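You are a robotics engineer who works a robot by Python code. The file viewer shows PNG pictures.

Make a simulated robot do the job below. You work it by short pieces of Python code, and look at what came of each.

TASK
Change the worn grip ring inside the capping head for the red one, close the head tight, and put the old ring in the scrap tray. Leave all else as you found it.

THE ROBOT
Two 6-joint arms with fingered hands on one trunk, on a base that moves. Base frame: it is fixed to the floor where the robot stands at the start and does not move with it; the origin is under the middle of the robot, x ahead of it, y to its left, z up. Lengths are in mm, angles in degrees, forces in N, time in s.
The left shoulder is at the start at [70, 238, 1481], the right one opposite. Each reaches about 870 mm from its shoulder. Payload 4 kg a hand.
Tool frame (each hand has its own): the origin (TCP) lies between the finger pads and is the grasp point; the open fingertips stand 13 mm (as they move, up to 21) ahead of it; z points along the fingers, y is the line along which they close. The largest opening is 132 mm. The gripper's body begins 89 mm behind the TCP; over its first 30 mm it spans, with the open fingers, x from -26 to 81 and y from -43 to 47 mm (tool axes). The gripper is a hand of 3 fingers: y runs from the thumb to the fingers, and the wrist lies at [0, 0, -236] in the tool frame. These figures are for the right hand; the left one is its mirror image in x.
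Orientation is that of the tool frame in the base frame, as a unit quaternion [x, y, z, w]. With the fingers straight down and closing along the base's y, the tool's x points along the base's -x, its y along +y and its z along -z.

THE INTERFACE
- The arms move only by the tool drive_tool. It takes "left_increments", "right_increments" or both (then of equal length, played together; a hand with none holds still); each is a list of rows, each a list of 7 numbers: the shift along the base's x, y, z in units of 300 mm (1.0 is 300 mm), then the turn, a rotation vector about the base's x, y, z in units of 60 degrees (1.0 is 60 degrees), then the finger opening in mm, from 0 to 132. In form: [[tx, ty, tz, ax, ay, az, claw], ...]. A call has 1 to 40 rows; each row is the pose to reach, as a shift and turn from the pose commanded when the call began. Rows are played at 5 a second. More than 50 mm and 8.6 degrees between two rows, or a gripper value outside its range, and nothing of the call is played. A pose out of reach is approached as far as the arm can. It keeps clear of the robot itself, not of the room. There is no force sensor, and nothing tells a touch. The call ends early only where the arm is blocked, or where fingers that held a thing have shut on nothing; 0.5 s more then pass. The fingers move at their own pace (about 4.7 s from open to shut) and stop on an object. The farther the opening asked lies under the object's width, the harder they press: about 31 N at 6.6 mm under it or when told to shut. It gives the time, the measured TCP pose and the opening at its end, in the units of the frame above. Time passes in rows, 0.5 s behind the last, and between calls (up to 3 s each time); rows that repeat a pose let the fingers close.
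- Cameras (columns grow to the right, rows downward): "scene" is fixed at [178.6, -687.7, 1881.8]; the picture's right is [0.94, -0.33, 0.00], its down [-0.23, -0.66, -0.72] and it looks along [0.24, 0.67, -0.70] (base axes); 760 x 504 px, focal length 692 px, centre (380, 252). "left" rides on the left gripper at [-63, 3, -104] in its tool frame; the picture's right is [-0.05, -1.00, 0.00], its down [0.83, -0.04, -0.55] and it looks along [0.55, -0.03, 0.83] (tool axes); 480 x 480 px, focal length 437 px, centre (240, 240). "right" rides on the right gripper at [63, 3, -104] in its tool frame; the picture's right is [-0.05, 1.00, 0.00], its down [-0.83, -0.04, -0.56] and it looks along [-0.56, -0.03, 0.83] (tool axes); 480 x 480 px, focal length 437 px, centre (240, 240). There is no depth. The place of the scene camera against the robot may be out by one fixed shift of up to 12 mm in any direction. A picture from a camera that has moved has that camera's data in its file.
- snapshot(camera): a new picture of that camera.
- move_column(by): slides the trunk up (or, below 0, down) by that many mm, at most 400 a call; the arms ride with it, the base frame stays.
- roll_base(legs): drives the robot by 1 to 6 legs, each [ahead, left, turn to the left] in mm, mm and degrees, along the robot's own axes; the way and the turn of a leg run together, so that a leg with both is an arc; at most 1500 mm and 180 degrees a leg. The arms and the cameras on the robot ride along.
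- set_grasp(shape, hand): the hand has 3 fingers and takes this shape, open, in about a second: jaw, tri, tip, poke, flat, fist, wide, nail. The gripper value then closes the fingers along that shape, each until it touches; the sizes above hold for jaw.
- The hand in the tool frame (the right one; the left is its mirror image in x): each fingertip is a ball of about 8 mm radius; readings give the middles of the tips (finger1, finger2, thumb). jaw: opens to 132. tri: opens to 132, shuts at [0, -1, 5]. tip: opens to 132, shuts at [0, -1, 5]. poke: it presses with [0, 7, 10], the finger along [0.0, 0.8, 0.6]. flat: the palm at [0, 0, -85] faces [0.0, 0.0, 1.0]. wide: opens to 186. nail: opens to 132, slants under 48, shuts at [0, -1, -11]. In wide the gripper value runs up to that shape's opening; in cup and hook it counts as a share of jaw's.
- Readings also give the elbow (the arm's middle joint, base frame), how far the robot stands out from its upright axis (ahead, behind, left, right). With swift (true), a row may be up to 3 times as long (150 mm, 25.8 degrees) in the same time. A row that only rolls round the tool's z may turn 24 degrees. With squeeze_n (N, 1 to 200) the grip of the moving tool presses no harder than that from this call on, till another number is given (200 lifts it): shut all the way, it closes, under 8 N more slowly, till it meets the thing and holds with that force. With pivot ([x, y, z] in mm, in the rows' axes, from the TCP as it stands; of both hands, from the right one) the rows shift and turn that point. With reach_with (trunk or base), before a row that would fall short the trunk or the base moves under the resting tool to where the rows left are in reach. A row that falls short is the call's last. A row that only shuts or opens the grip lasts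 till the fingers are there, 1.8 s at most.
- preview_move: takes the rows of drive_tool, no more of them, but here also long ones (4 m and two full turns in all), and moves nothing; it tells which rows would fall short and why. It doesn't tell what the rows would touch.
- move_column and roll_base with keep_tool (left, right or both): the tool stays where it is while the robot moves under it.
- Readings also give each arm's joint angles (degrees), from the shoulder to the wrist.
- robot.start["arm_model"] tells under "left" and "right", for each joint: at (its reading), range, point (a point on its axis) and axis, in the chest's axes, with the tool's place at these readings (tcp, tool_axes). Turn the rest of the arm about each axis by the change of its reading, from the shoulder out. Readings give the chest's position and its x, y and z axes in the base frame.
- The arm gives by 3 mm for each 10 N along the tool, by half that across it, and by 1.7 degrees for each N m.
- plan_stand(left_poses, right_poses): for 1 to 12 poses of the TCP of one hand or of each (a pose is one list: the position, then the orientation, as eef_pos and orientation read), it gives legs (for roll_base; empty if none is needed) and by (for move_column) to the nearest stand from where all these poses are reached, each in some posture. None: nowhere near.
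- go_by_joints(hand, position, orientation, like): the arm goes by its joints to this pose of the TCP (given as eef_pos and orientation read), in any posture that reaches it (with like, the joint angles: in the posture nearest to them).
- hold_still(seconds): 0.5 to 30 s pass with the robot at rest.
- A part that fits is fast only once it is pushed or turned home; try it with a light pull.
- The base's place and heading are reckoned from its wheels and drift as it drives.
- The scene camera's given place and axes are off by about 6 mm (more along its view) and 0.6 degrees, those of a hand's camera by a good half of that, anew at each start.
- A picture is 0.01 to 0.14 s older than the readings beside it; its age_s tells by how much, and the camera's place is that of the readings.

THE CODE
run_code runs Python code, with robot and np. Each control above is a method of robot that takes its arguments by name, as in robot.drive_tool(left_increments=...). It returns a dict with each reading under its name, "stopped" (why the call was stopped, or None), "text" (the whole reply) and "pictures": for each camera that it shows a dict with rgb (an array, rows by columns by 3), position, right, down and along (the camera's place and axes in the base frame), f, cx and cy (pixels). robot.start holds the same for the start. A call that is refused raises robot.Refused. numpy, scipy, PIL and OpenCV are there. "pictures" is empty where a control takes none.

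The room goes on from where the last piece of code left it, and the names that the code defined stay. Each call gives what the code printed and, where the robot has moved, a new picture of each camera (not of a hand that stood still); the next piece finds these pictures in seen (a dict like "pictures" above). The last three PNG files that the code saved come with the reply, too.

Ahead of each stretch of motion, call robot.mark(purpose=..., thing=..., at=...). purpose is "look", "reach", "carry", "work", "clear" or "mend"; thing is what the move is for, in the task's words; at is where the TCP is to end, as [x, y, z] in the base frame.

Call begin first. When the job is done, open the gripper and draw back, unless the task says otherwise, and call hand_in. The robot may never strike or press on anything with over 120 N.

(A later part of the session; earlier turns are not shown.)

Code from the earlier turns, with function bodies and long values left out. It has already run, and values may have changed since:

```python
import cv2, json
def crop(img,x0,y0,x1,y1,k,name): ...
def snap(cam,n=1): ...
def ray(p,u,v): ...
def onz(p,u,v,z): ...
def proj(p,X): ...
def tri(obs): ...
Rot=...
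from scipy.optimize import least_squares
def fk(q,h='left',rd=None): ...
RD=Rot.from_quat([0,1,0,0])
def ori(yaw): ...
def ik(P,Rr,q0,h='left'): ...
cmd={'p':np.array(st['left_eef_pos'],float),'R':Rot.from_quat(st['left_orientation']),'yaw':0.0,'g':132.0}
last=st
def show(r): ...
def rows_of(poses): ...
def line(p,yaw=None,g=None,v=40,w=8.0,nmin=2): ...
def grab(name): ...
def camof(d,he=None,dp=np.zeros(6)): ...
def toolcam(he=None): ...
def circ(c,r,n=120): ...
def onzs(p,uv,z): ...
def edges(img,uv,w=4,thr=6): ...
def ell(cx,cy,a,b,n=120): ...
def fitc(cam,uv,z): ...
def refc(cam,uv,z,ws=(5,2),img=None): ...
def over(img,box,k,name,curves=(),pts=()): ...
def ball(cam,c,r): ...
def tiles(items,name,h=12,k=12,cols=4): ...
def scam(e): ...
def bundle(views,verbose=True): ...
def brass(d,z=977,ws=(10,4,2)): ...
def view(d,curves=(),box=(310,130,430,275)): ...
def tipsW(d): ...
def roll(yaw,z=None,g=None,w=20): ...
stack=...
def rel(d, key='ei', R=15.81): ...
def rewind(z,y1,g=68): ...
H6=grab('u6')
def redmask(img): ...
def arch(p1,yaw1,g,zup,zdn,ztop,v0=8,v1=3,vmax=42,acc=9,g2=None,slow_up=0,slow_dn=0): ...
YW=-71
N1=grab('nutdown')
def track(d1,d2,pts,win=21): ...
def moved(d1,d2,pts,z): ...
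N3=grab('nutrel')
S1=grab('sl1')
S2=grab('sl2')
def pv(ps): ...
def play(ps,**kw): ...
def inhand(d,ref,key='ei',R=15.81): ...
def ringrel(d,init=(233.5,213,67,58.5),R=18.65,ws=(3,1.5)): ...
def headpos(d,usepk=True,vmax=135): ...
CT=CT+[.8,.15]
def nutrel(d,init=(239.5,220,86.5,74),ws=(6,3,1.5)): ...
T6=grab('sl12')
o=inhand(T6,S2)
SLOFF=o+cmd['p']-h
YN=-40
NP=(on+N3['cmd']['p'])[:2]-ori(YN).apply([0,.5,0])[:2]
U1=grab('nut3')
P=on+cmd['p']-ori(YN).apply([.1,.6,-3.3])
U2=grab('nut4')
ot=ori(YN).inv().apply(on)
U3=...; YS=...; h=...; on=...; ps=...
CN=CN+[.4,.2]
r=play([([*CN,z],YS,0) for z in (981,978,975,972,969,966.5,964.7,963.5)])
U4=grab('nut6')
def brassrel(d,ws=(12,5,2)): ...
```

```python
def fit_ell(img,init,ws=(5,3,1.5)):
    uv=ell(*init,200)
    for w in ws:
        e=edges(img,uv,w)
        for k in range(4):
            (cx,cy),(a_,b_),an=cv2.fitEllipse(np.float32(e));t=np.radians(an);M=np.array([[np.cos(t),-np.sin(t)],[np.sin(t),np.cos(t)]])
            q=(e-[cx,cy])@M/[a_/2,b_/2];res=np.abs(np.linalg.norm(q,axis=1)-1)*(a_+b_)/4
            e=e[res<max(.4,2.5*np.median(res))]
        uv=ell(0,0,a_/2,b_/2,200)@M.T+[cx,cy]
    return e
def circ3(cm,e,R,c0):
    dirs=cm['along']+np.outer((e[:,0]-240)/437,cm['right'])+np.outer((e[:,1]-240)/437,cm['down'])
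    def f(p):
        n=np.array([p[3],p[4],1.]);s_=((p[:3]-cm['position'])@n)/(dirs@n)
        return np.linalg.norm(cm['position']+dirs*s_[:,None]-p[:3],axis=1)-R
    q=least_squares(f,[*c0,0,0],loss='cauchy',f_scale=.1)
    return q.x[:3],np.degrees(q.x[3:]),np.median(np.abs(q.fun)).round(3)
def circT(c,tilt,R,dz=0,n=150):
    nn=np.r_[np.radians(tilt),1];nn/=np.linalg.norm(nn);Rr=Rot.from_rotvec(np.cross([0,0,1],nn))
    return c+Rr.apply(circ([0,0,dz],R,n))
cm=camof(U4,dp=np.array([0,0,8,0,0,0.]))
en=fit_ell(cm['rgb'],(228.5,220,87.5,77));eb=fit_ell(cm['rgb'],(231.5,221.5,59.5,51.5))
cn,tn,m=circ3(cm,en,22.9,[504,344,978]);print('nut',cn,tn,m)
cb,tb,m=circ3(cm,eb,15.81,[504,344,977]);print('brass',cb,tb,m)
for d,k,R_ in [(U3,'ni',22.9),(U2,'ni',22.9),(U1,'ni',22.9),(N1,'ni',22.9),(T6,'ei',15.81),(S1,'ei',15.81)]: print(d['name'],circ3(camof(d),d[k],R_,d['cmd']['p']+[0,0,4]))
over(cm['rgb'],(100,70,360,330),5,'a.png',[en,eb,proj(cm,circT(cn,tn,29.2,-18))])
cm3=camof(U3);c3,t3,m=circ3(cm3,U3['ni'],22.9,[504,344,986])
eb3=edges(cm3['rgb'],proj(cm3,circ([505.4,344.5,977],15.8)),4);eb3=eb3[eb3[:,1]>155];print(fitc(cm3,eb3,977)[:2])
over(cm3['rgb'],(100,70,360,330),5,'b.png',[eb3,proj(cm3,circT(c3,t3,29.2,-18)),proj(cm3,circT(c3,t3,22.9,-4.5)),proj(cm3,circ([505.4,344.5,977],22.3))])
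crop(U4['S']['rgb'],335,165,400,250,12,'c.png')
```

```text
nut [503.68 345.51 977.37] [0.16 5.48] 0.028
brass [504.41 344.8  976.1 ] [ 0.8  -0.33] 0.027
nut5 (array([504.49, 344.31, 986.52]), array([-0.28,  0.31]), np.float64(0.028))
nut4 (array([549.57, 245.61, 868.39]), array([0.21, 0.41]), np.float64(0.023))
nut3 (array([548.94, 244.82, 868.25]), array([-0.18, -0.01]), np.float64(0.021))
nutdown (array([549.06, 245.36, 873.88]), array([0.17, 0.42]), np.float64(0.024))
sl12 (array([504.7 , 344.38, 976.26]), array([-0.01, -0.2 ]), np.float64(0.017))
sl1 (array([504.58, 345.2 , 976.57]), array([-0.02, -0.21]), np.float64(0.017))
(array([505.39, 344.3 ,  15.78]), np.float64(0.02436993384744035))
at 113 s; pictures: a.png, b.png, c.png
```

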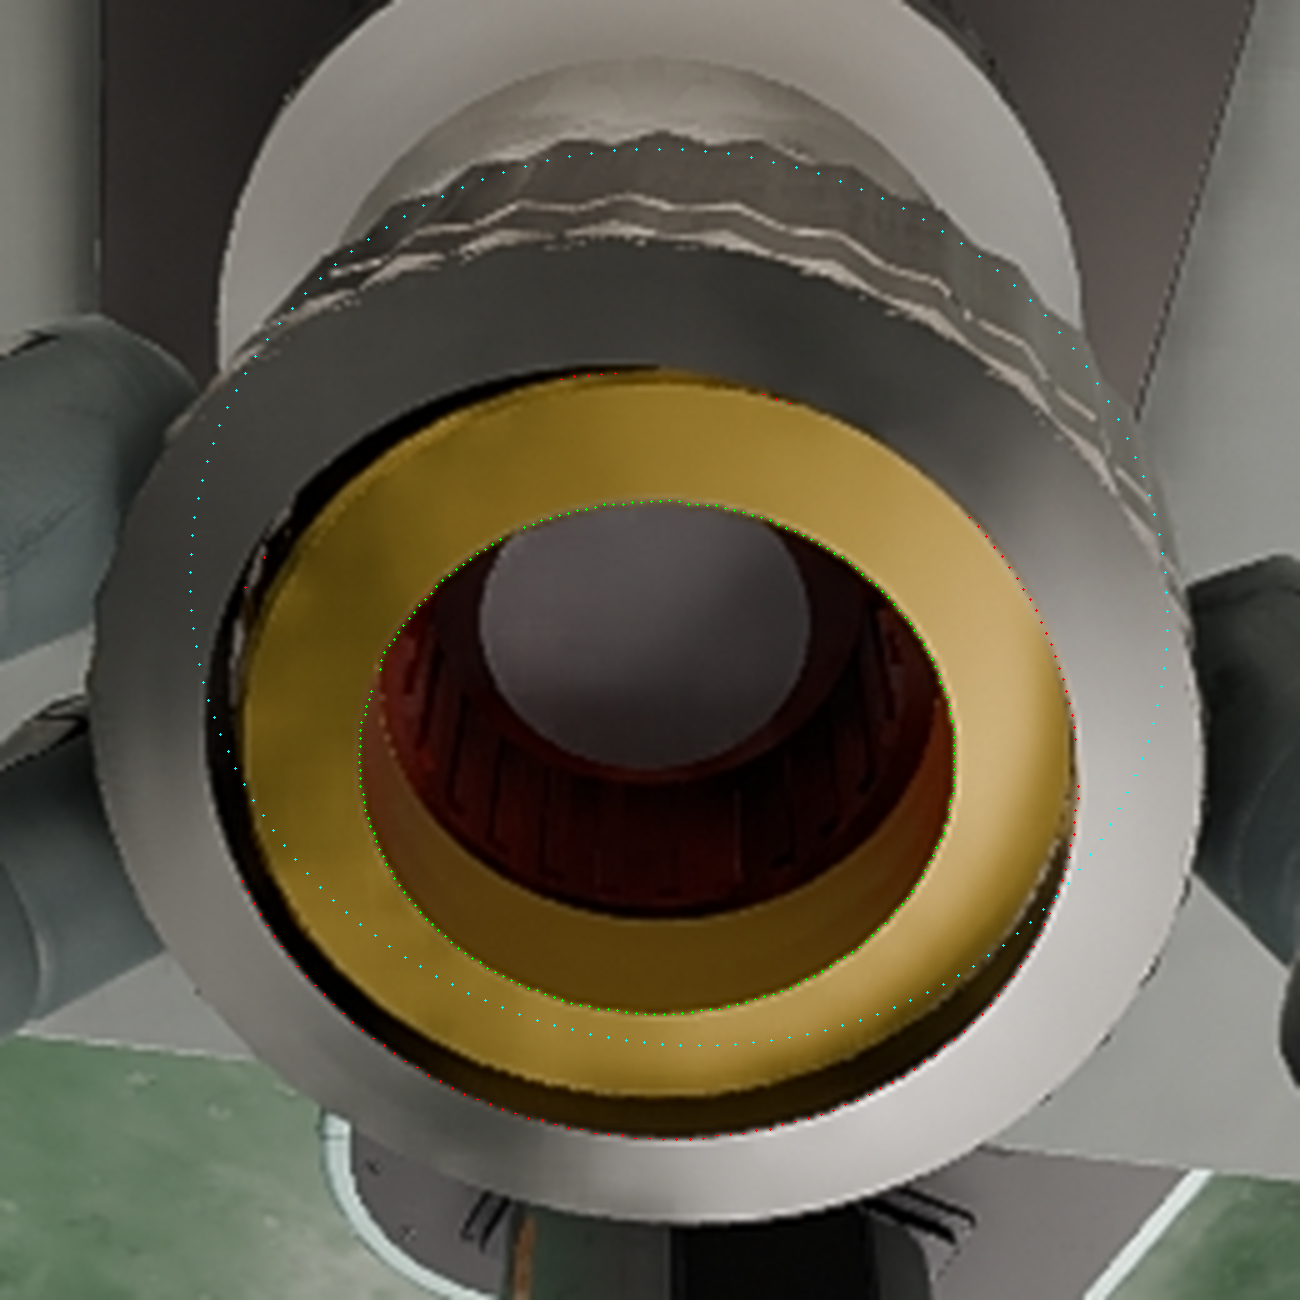

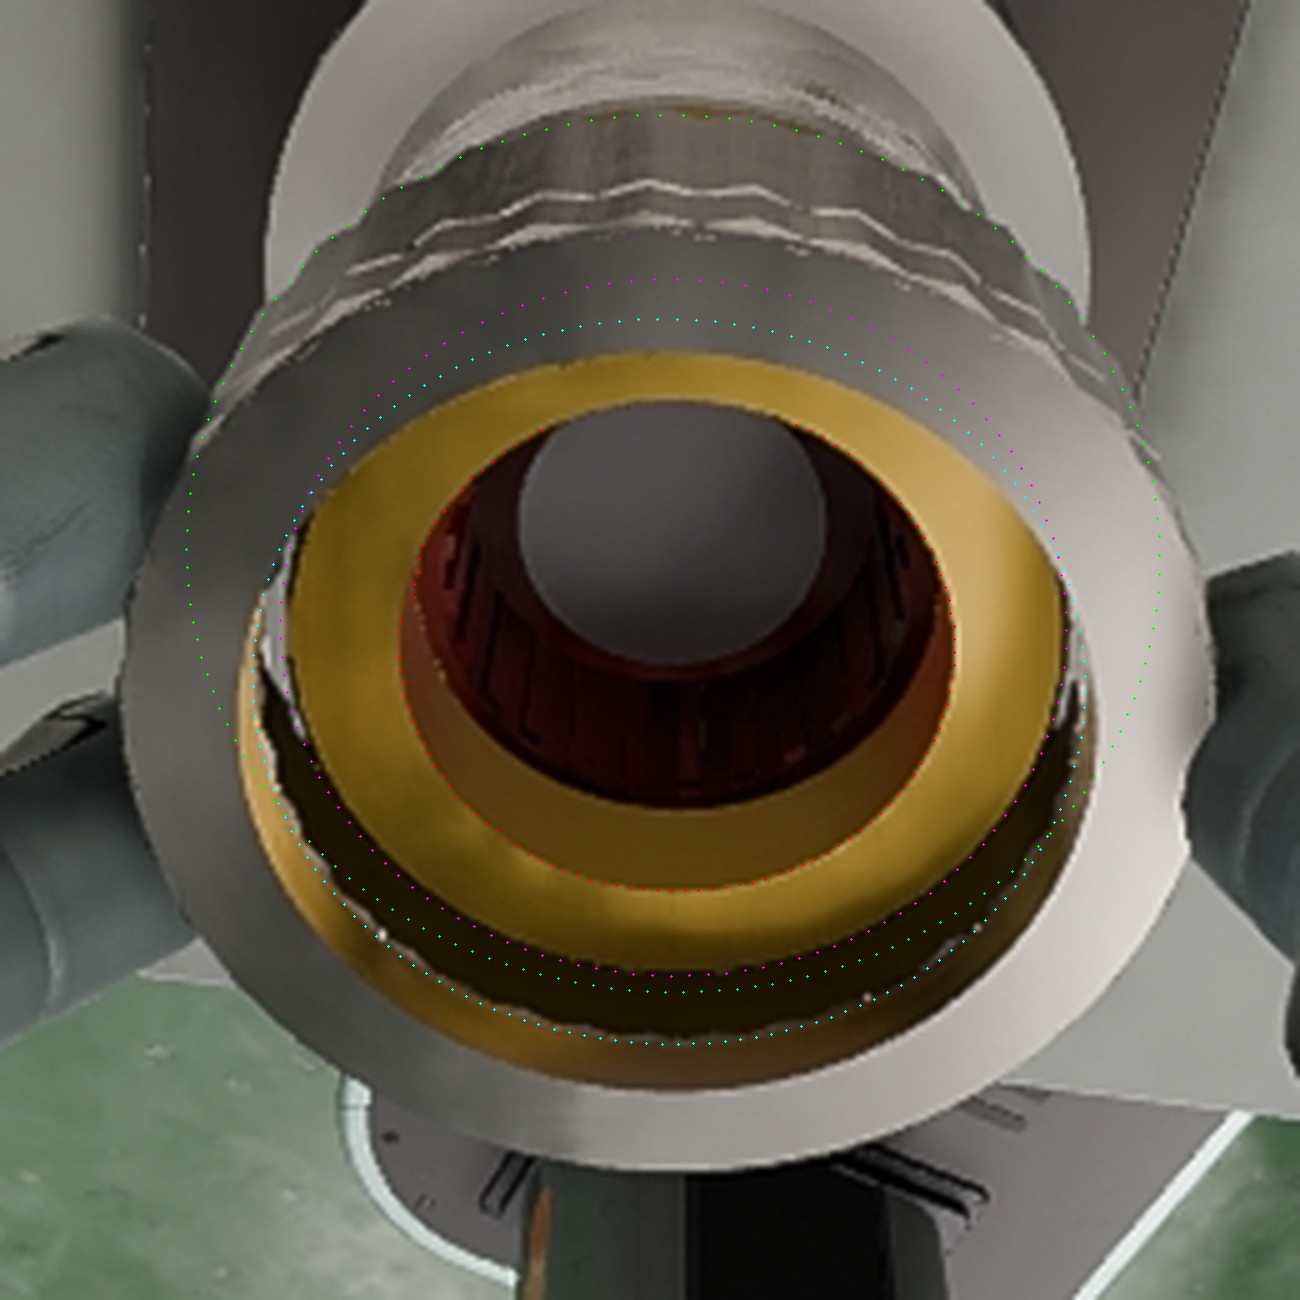

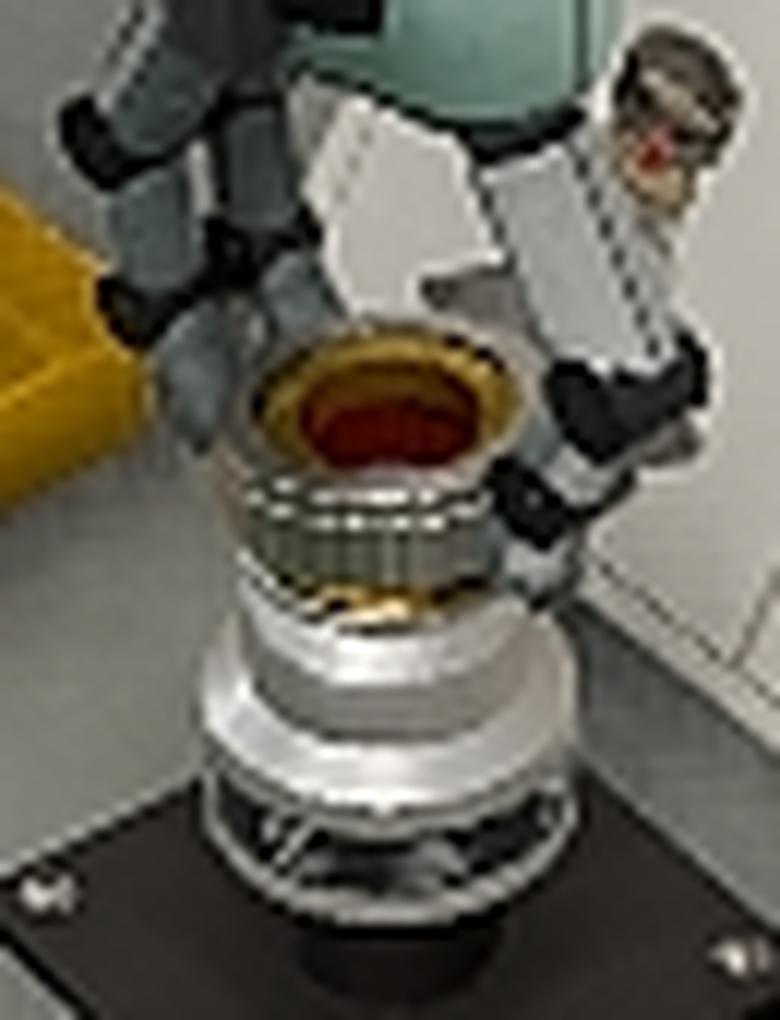

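```python
CN=CN+[.9,-.9]
robot.mark(purpose='mend',thing="nut onto the capping head",at=[*CN,977])
r=play([([*CN,z],YS,0) for z in (967,971,974.5,977)]); U5=grab('nut7')
cm=camof(U5)
view(U5,[U3['ni']],box=(330,150,460,300))
```

```text
t 113.8 stopped None pos [503.9, 342.8, 978.3] cmd [506.47 342.15 977.  ] yaw 25.0 oerr [ 0.34  0.07 -0.18] w 51.0
   tips [[-11.9, 34.2, 4.5], [12.3, 33.8, 5.0], [-0.8, -32.9, 2.2]] q [16.5, 15.3, 0.0, 82.8, 14.5, -99.4, 113.0] chest [4.3, 0.3, 1481.2]
at 114 s; pictures: scene, left, a.png, b.png
```

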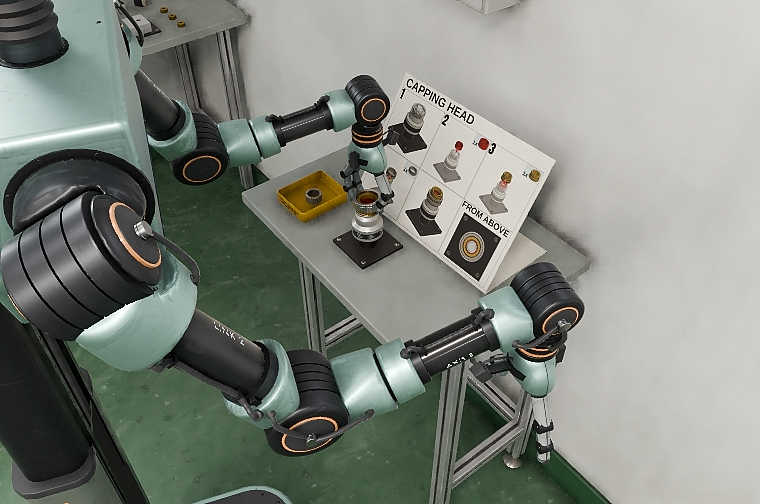

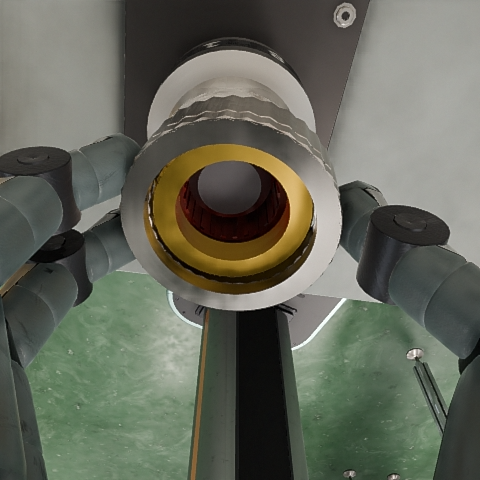

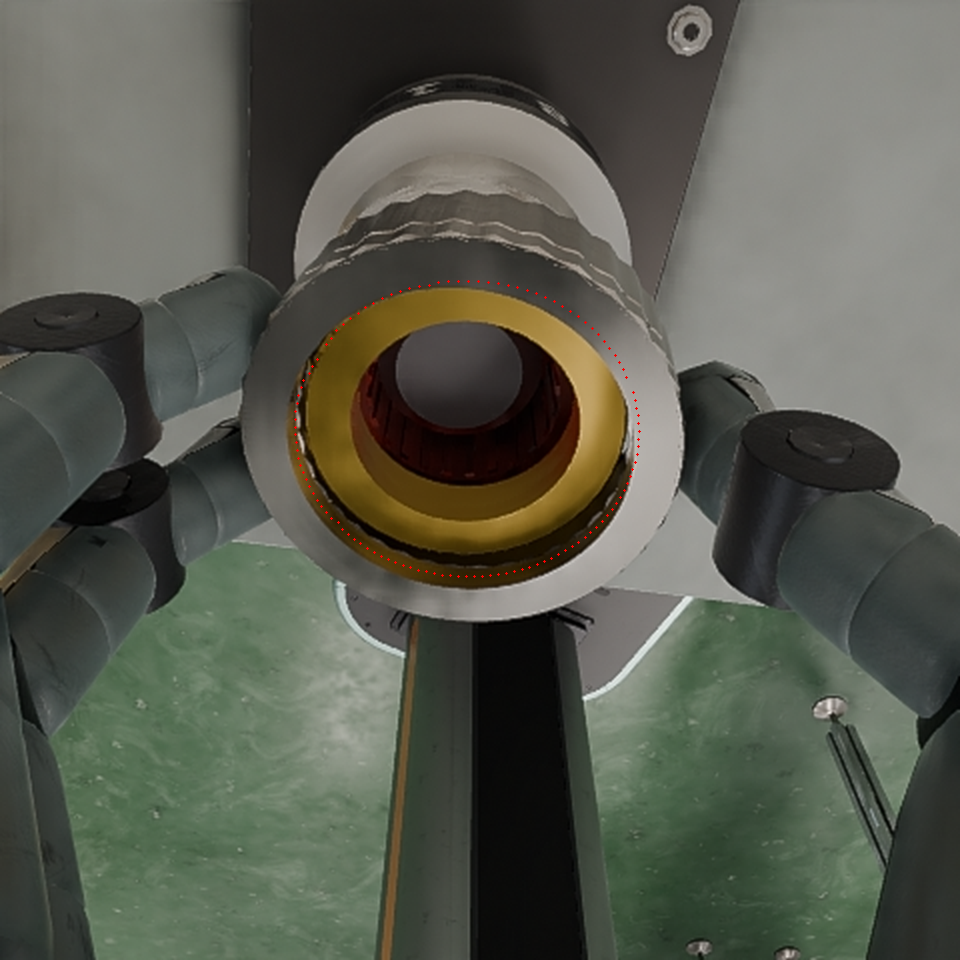

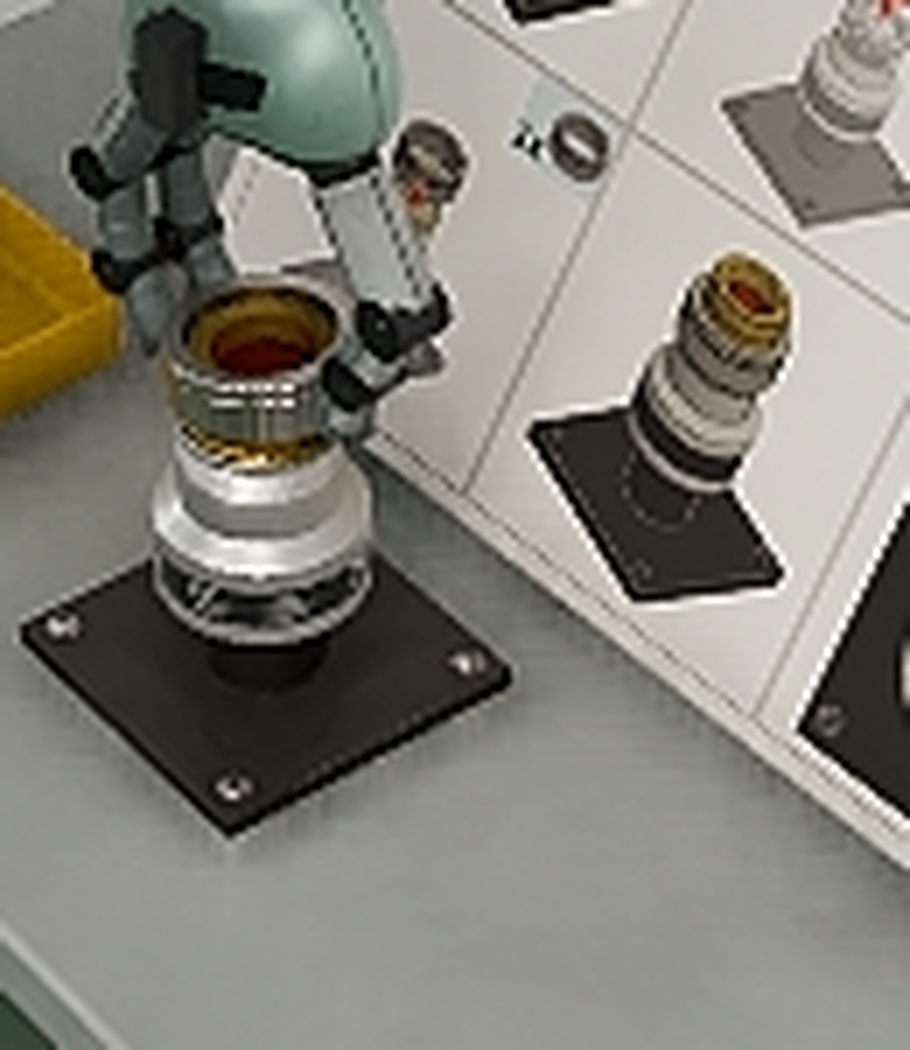

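```python
def pose3(cm,c,t,R,ws=(5,3,1.5),mask=None):
    for w in ws:
        e=edges(cm['rgb'],proj(cm,circT(np.array(c,float),t,R,n=240)),w)
        if mask: e=e[mask(e)]
        c,t,m=circ3(cm,e,R,c)
    return c,t,m,e
en=fit_ell(cm['rgb'],(230.5,219.5,85.5,75.5),ws=(3,1.5));eb=fit_ell(cm['rgb'],(232.5,210.5,57.5,50),ws=(3,1.5))
cn,tn,m=circ3(cm,en,22.9,[504,344,982]);cn,tn,m,en=pose3(cm,cn,tn,22.9,(2,1.5));print('nut',cn,tn,m,len(en))
cb,tb,m=circ3(cm,eb,15.81,[504,344,977]);cb,tb,m,eb=pose3(cm,cb,tb,15.81,(2,1.5));print('brass',cb,tb,m,len(eb))
h=headpos(U5,False,105)
over(cm['rgb'],(100,70,360,330),5,'a.png',[en,eb,proj(cm,circT(cn,tn,29.2,-18)),proj(cm,circT(cn,tn,28.7,0))])
# true size of the nut's bore: it was coaxial with the sleeve in these pictures
for d,zn in ((H6,971.7),):
    c6=camof(d);b6=circ3(c6,d['ei'],15.81,[504,344,977]);print(b6)
    for R_ in (22.7,22.9,23.1): print(R_,circ3(c6,N1['ni'],R_,[504,344,972]))
    print(circ3(c6,d['eo'],22.25,[504,344,977]))
```

```text
nut [505.12 344.52 982.68] [-1.68  4.71] 0.026 232
brass [505.71 343.85 976.24] [0.18 0.08] 0.028 240
nut7 head [504.57 344.48   0.02] 0.033 [109]
(array([504.05, 344.52, 976.69]), array([-0.18, -0.35]), np.float64(0.018))
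22.7 (array([503.91, 343.94, 972.74]), array([0.4 , 0.22]), np.float64(0.024))
22.9 (array([504.07, 344.44, 971.88]), array([0.4 , 0.22]), np.float64(0.024))
23.1 (array([504.23, 344.95, 971.03]), array([0.4 , 0.22]), np.float64(0.024))
(array([503.91, 344.11, 976.79]), array([ 0.08, -0.21]), np.float64(0.027))
at 114 s; pictures: a.png
```

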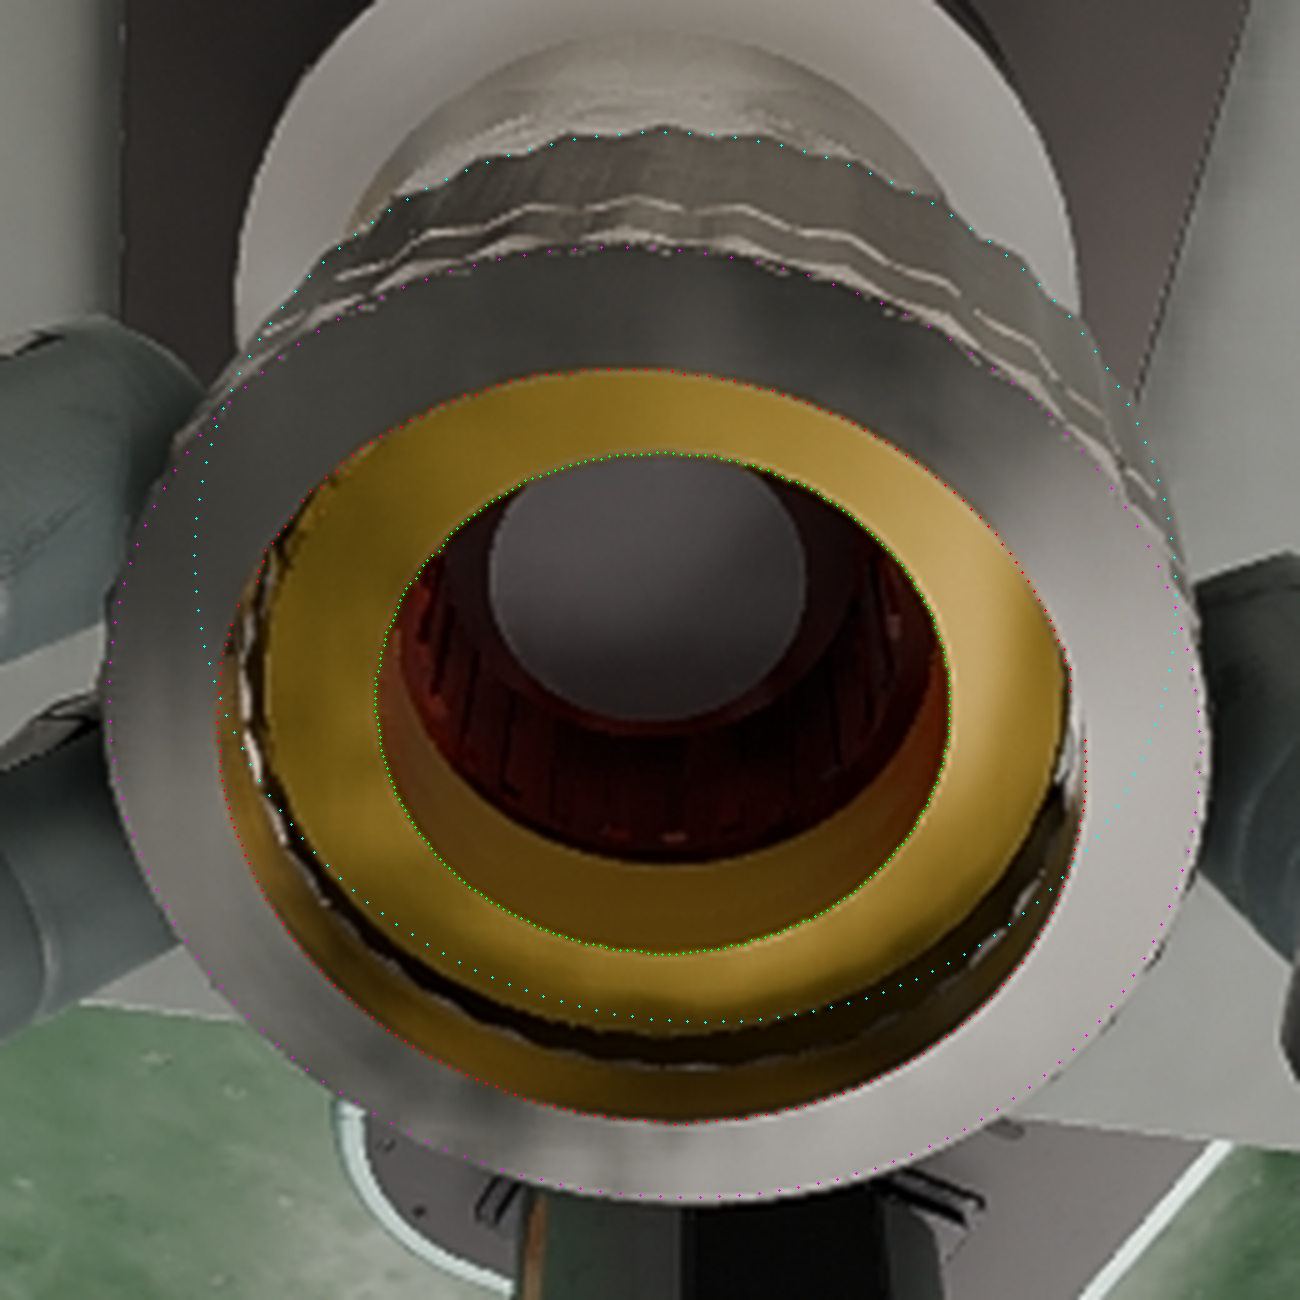

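```python
def ori(y):
    if isinstance(y,tuple): return Rot.from_rotvec(np.radians([y[1],y[2],0]))*Rot.from_euler('z',y[0],degrees=True)*RD
    return Rot.from_euler('z',y,degrees=True)*RD
def _play(poses,**kw):
    global last
    r=robot.drive_tool(left_increments=rows_of(poses),**kw)
    p,yaw,g=poses[-1];cmd.update(p=np.array(p,float),R=ori(yaw),yaw=yaw,g=float(g));last=r;show(r);return r
nt=ori(YS).inv().apply(cn-cmd['p'])
YT=(YS,4.6,1.75)
tgt=np.array([cb[0],cb[1],982.7])
ps=[]
for a_ in (.25,.65,1):
    y=(YS,YT[1]*a_,YT[2]*a_);ps.append((cn+(tgt-cn)*a_-ori(y).apply(nt),y,0))
robot.mark(purpose='mend',thing="nut onto the capping head",at=list(ps[-1][0]))
r=play(ps); U6=grab('nut8')
def meas(d,cb0,ws=(9,4,2,1.5)):
    cm=camof(d);c0=d['cmd']['p']+ori(d['cmd']['yaw']).apply(nt)
    cn,tn,m,en=pose3(cm,c0,[0,0],22.9,(3,1.5));print('nut',cn,tn,m,len(en),'if fixed in hand',c0)
    cb,tb,m,eb=pose3(cm,cb0,[0,0],15.81,ws);print('brass',cb,tb,m,len(eb))
    h=headpos(d,False,105)
    over(cm['rgb'],(100,30,360,330),4,'a.png',[en,eb,proj(cm,circT(cn,tn,29.2,-18))])
    return cn,tn,cb,h
cn,tn,cb,h=meas(U6,cb)
```

```text
t 114.9 stopped None pos [505.3, 342.8, 976.9] cmd [506.88 341.94 976.81] yaw (25, 4.6, 1.75) oerr [ 0.06 -0.01 -0.02] w 50.9
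   tips [[-11.9, 34.2, 4.5], [12.3, 33.8, 5.0], [-0.8, -32.9, 2.2]] q [17.7, 12.3, 0.0, 81.7, 7.0, -101.0, 112.4] chest [5.0, 1.3, 1480.6]
nut [505.7  343.83 982.71] [0.04 0.14] 0.027 235 if fixed in hand [505.71 343.85 982.7 ]
brass [506.   343.78 976.75] [ 0.11 -0.08] 0.027 240
nut8 head [504.89 344.56   0.41] 0.033 [107]
at 115 s; pictures: scene, left, a.png
```

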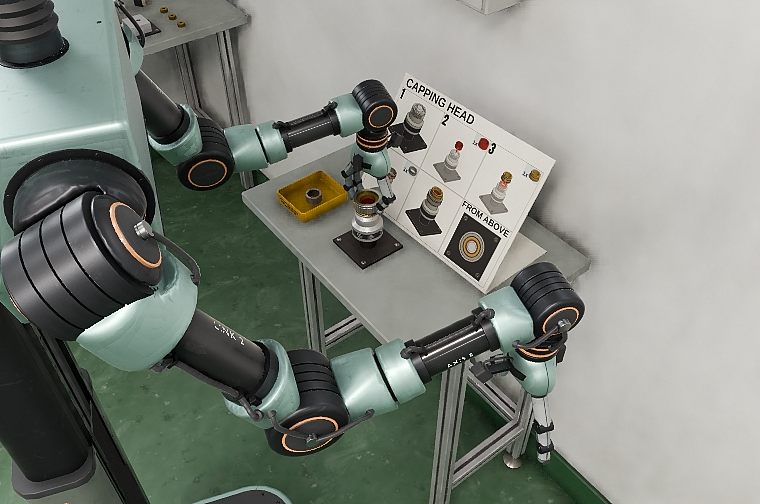

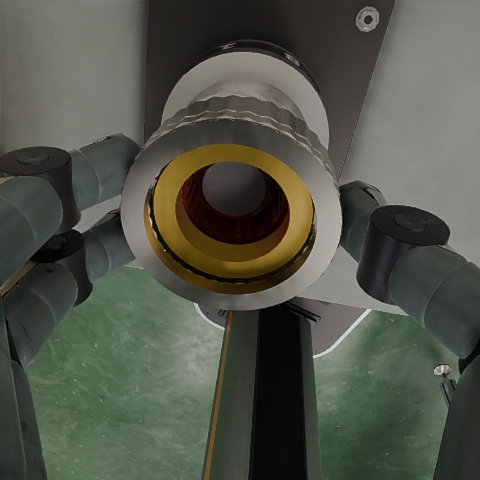

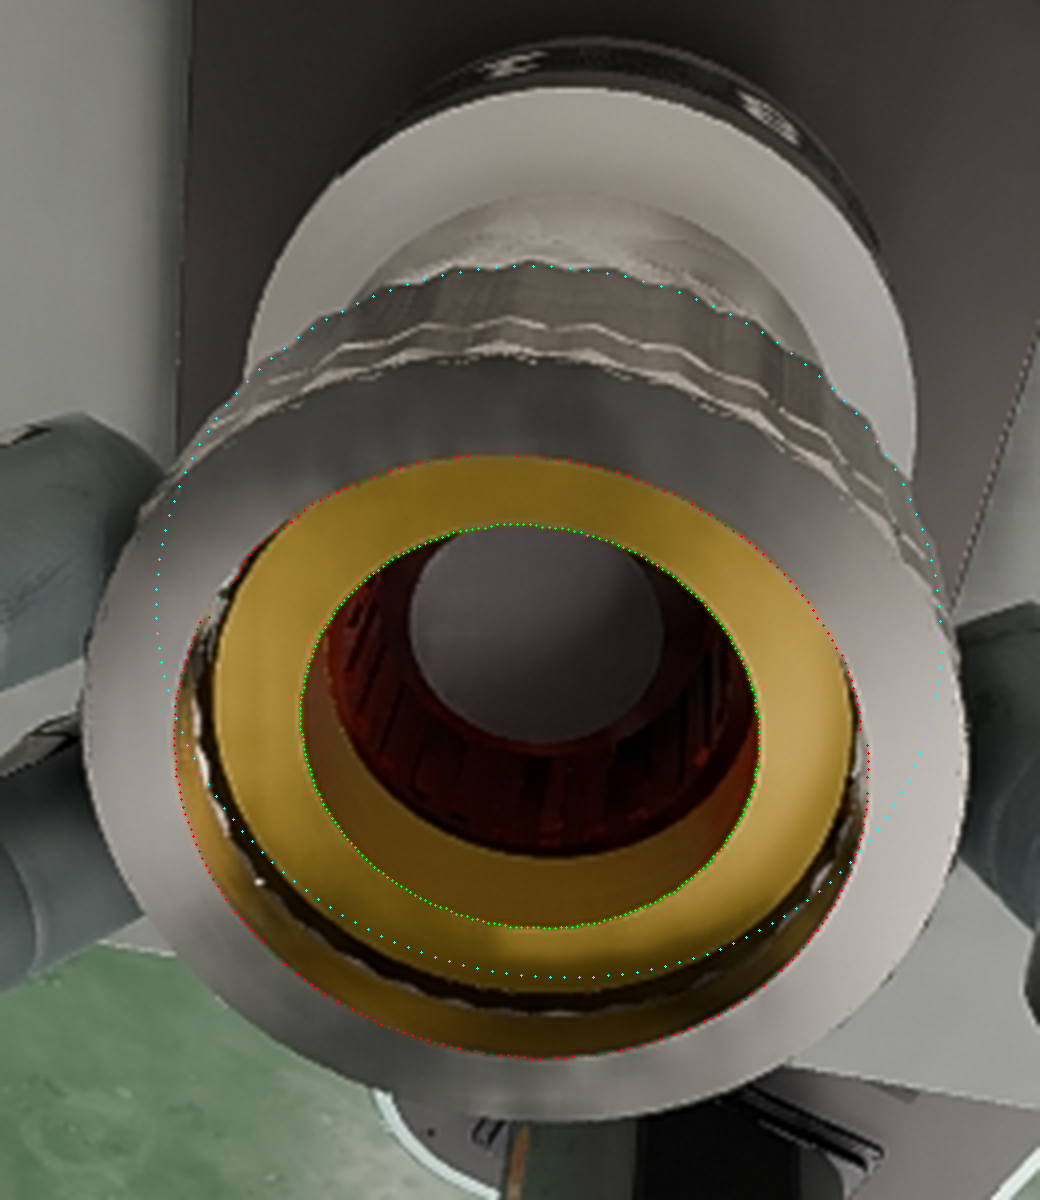

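```python
P=cmd['p']+[.15,-.05,0]
robot.mark(purpose='carry',thing="nut onto the capping head",at=list(P-[0,0,5]))
r=play([(P-[0,0,dz],YT,0) for dz in (1,2.3,3.7,5)]); U7=grab('nut9')
cn,tn,cb,h=meas(U7,cb)
```

```text
t 115.8 stopped None pos [506.6, 341.1, 975.9] cmd [507.03 341.89 971.81] yaw (25, 4.6, 1.75) oerr [ 0.34 -0.19  0.08] w 51.2
   tips [[-11.9, 34.2, 4.5], [12.3, 33.8, 5.0], [-0.8, -32.9, 2.2]] q [17.8, 12.0, 0.0, 81.1, 6.5, -100.5, 112.3] chest [3.6, 0.2, 1480.9]
nut [505.88 343.69 978.08] [ 0.27 -0.14] 0.027 238 if fixed in hand [505.86 343.8  977.7 ]
brass [505.41 344.54 973.37] [0.18 0.2 ] 0.026 238
nut9 head [504.08 345.22  -3.29] 0.031 [104]
at 116 s; pictures: scene, a.png
```

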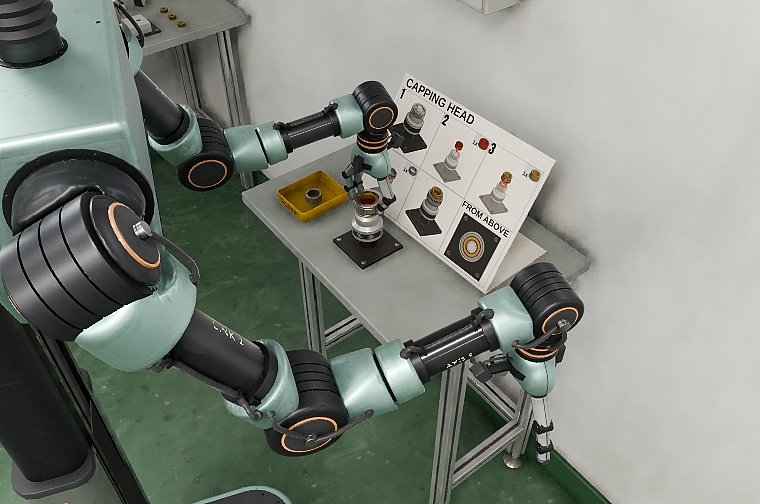

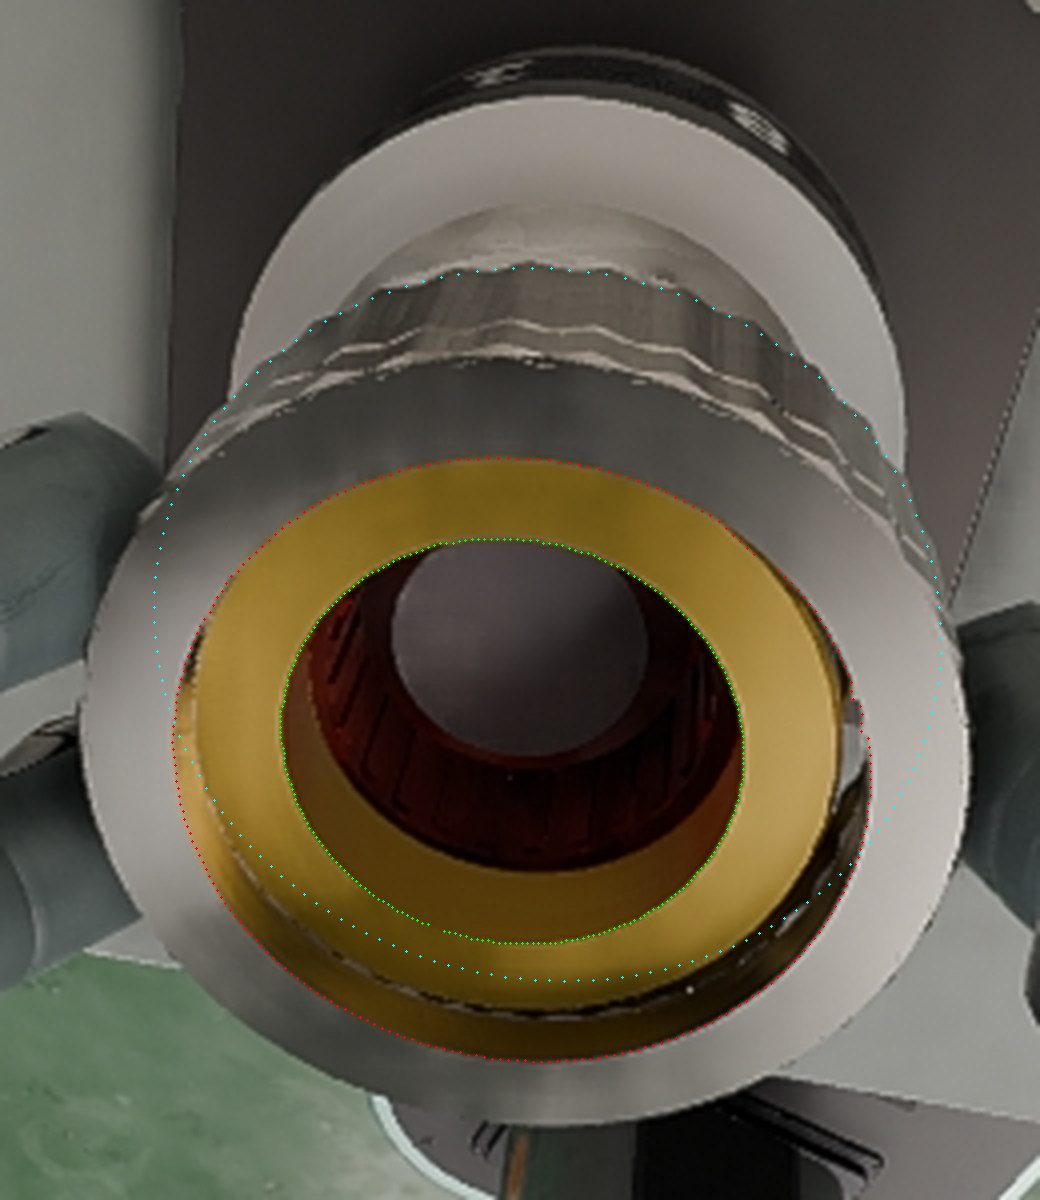

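```python
P=cmd['p'].copy()
robot.mark(purpose='work',thing="nut onto the capping head",at=list(P+[-.5,1.,1.6]))
r=play([(P+d_,YT,0) for d_ in ([-.1,.2,1.6],[-.25,.5,1.6],[-.4,.8,1.6],[-.5,1.,1.6])]); U8=grab('nut10')
cn,tn,cb,h=meas(U8,[505.4,344.5,976])
```

```text
t 117.1 stopped None pos [504.0, 342.5, 974.2] cmd [506.53 342.89 973.41] yaw (25, 4.6, 1.75) oerr [ 0.15  0.13 -0.01] w 51.2
   tips [[-11.9, 34.2, 4.5], [12.3, 33.8, 5.0], [-0.8, -32.9, 2.2]] q [17.5, 12.3, 0.0, 81.3, 7.0, -100.4, 112.3] chest [3.8, 1.0, 1480.3]
nut [505.44 344.45 979.23] [ 0.22 -0.14] 0.027 240 if fixed in hand [505.36 344.8  979.3 ]
brass [506.11 344.26 976.69] [0.1  0.04] 0.026 240
nut10 head [505.12 344.99   0.31] 0.031 [104]
at 117 s; pictures: scene, a.png
```

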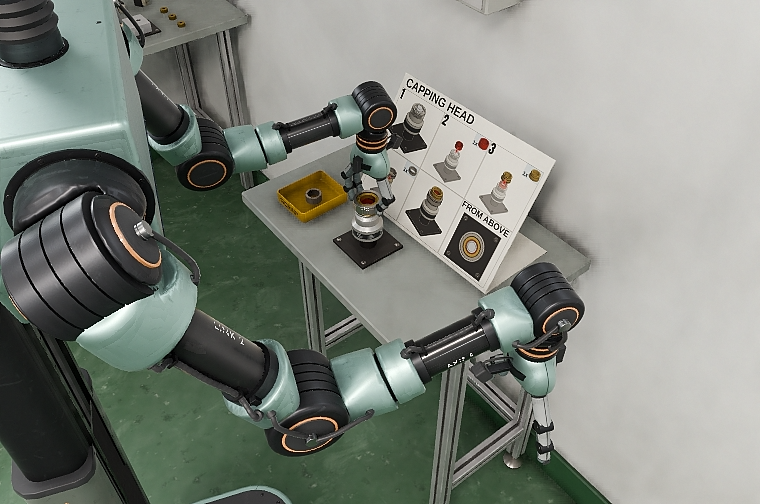

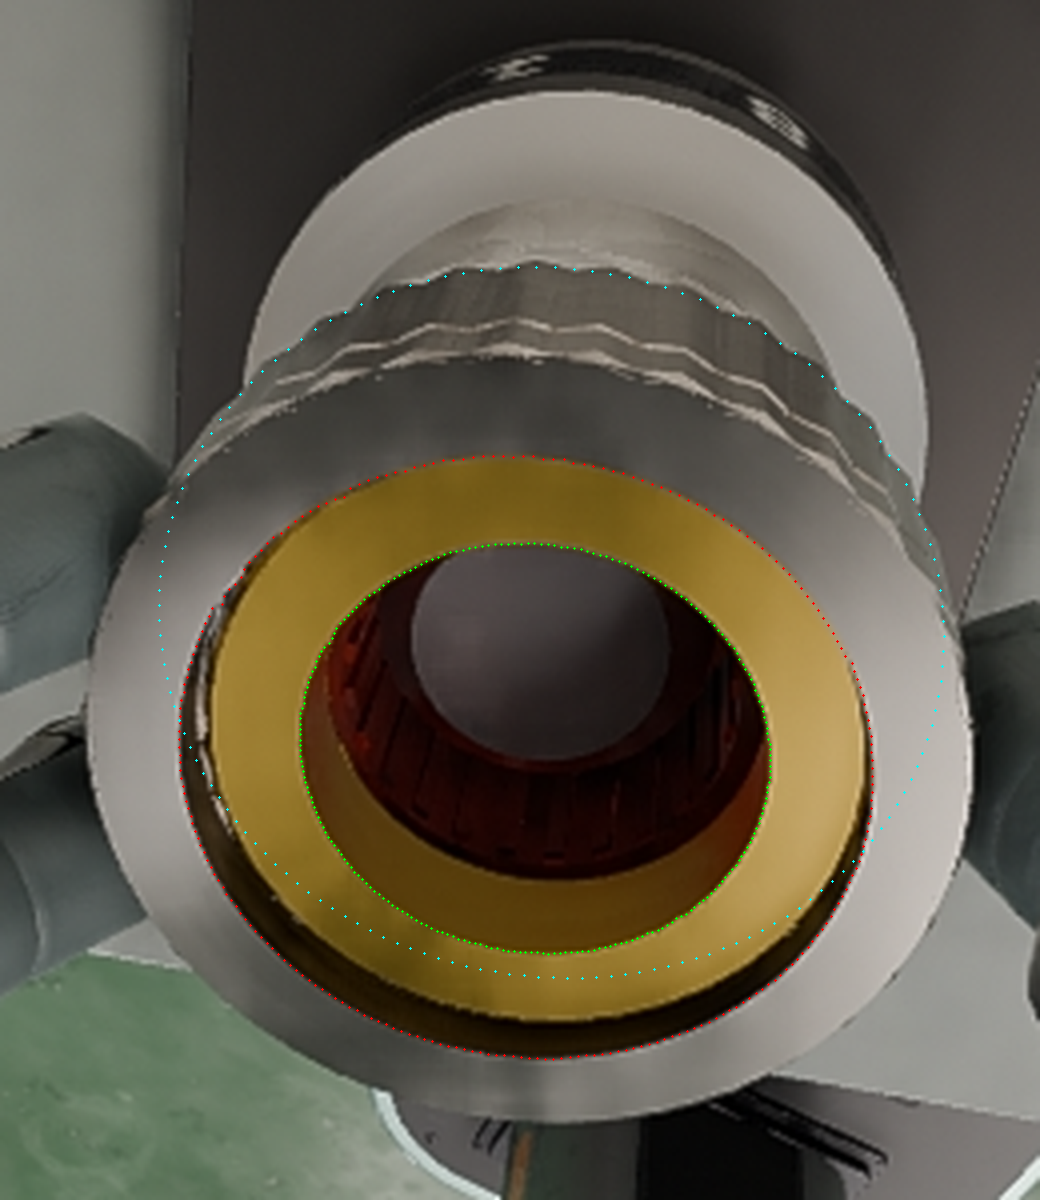

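```python
P=cmd['p'].copy()
robot.mark(purpose='work',thing="nut onto the capping head",at=list(P+[-.5,.9,-3.3]))
r=play([(P+d_,YT,0) for d_ in ([-.1,.2,-1],[-.3,.55,-2.2],[-.5,.9,-3.3])]); U9=grab('nut11')
cn,tn,cb,h=meas(U9,[505.4,344.5,976.5])
```

```text
t 118.0 stopped None pos [504.3, 344.1, 971.6] cmd [506.03 343.79 970.11] yaw (25, 4.6, 1.75) oerr [ 0.06 -0.01 -0.02] w 51.2
   tips [[-11.9, 34.2, 4.5], [12.3, 33.8, 5.0], [-0.8, -32.9, 2.2]] q [17.3, 12.5, 0.0, 81.0, 7.2, -99.9, 112.3] chest [3.6, 1.0, 1480.4]
nut [505.05 345.31 976.13] [-0.11 -0.23] 0.026 236 if fixed in hand [504.86 345.7  976.  ]
brass [505.42 344.76 975.92] [ 0.23 -0.04] 0.026 240
nut11 head [505.1  344.55  -0.29] 0.031 [101]
at 118 s; pictures: scene, a.png
```

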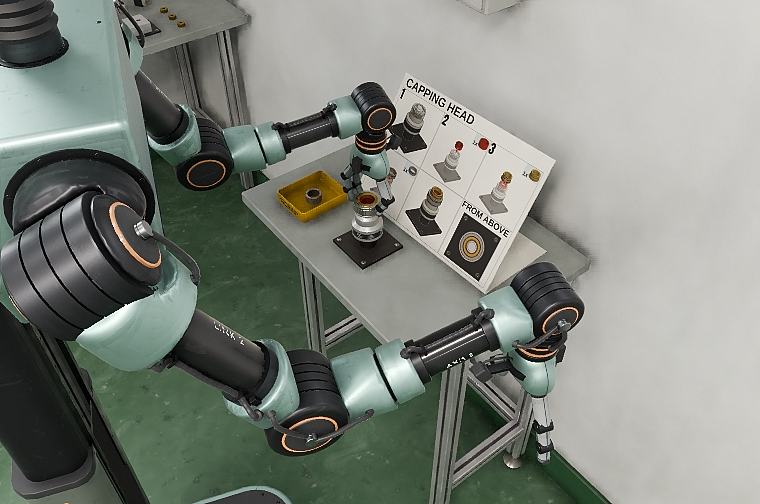

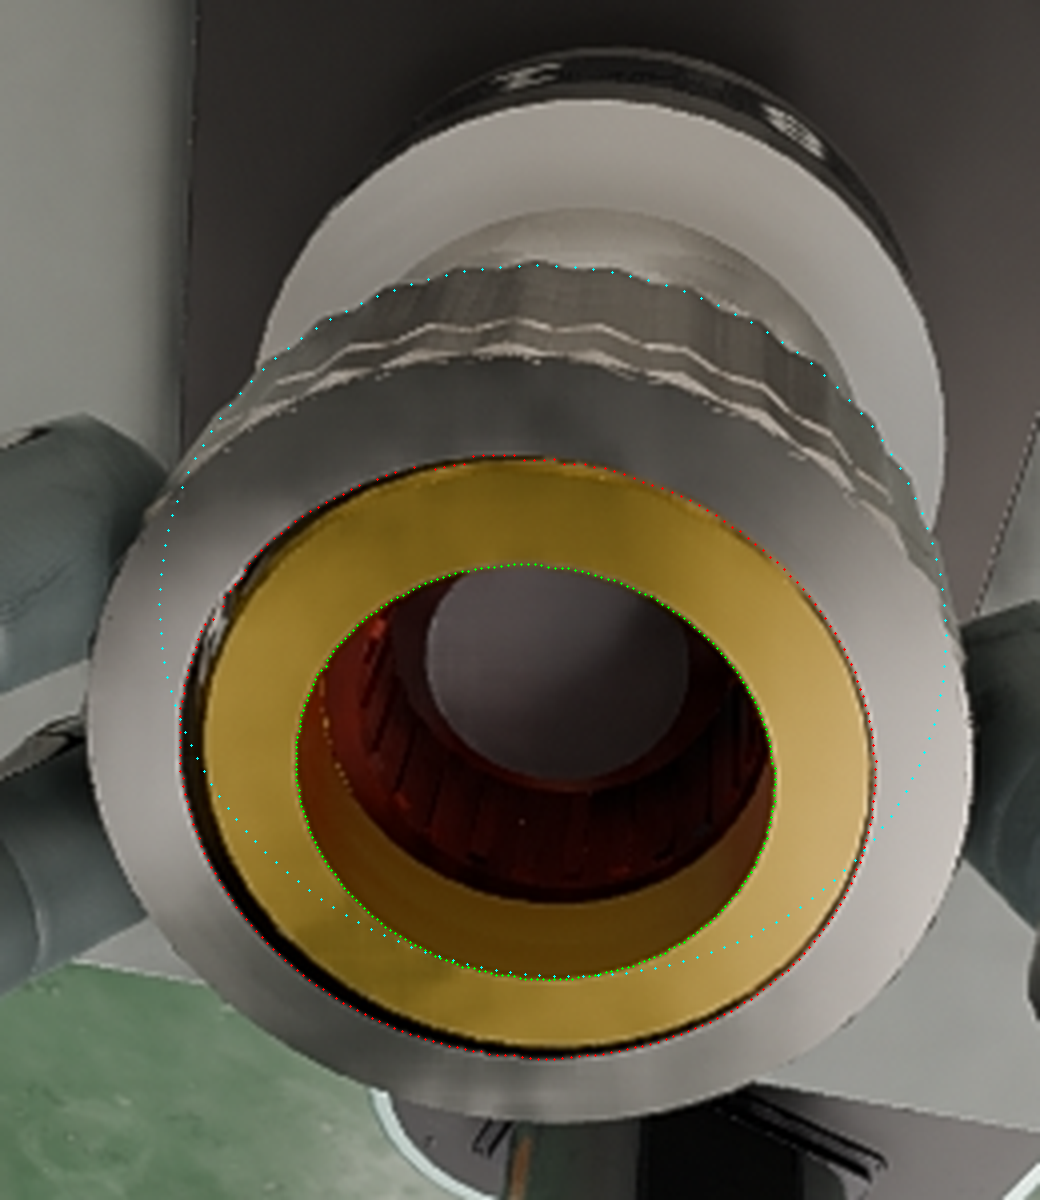

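```python
P=cmd['p'].copy()
robot.mark(purpose='carry',thing="nut onto the capping head",at=list(P+[.25,-.6,-5.5]))
r=play([(P+d_,YT,0) for d_ in ([.25,-.6,-.7],[.25,-.6,-2],[.25,-.6,-3.7],[.25,-.6,-5.5])]); U10=grab('nut12')
cm=camof(U10);c0=cmd['p']+ori(YT).apply(nt)
cb,tb,m,eb=pose3(cm,[505.3,344.6,976],[0,0],15.81,(12,5,2,1.5));print('brass',cb,tb,m,len(eb),'nut',c0);h=headpos(U10,False,105)
over(cm['rgb'],(100,30,360,330),4,'a.png',[eb,proj(cm,circT(c0,[0,0],28.7)),proj(cm,circT(c0,[0,0],29.2,-18))])
```

```text
t 119.1 stopped None pos [505.3, 342.0, 965.6] cmd [506.28 343.19 964.61] yaw (25, 4.6, 1.75) oerr [ 0.06 -0.01 -0.02] w 51.2
   tips [[-11.9, 34.2, 4.5], [12.3, 33.8, 5.0], [-0.8, -32.9, 2.2]] q [17.4, 12.1, 0.0, 79.9, 6.8, -98.9, 112.2] chest [3.5, 1.0, 1480.4]
brass [504.92 345.38 975.81] [ 0.26 -0.02] 0.025 240 nut [505.11 345.1  970.5 ]
nut12 head [504.68 345.13  -0.3 ] 0.03 [96]
at 119 s; pictures: scene, left, a.png
```

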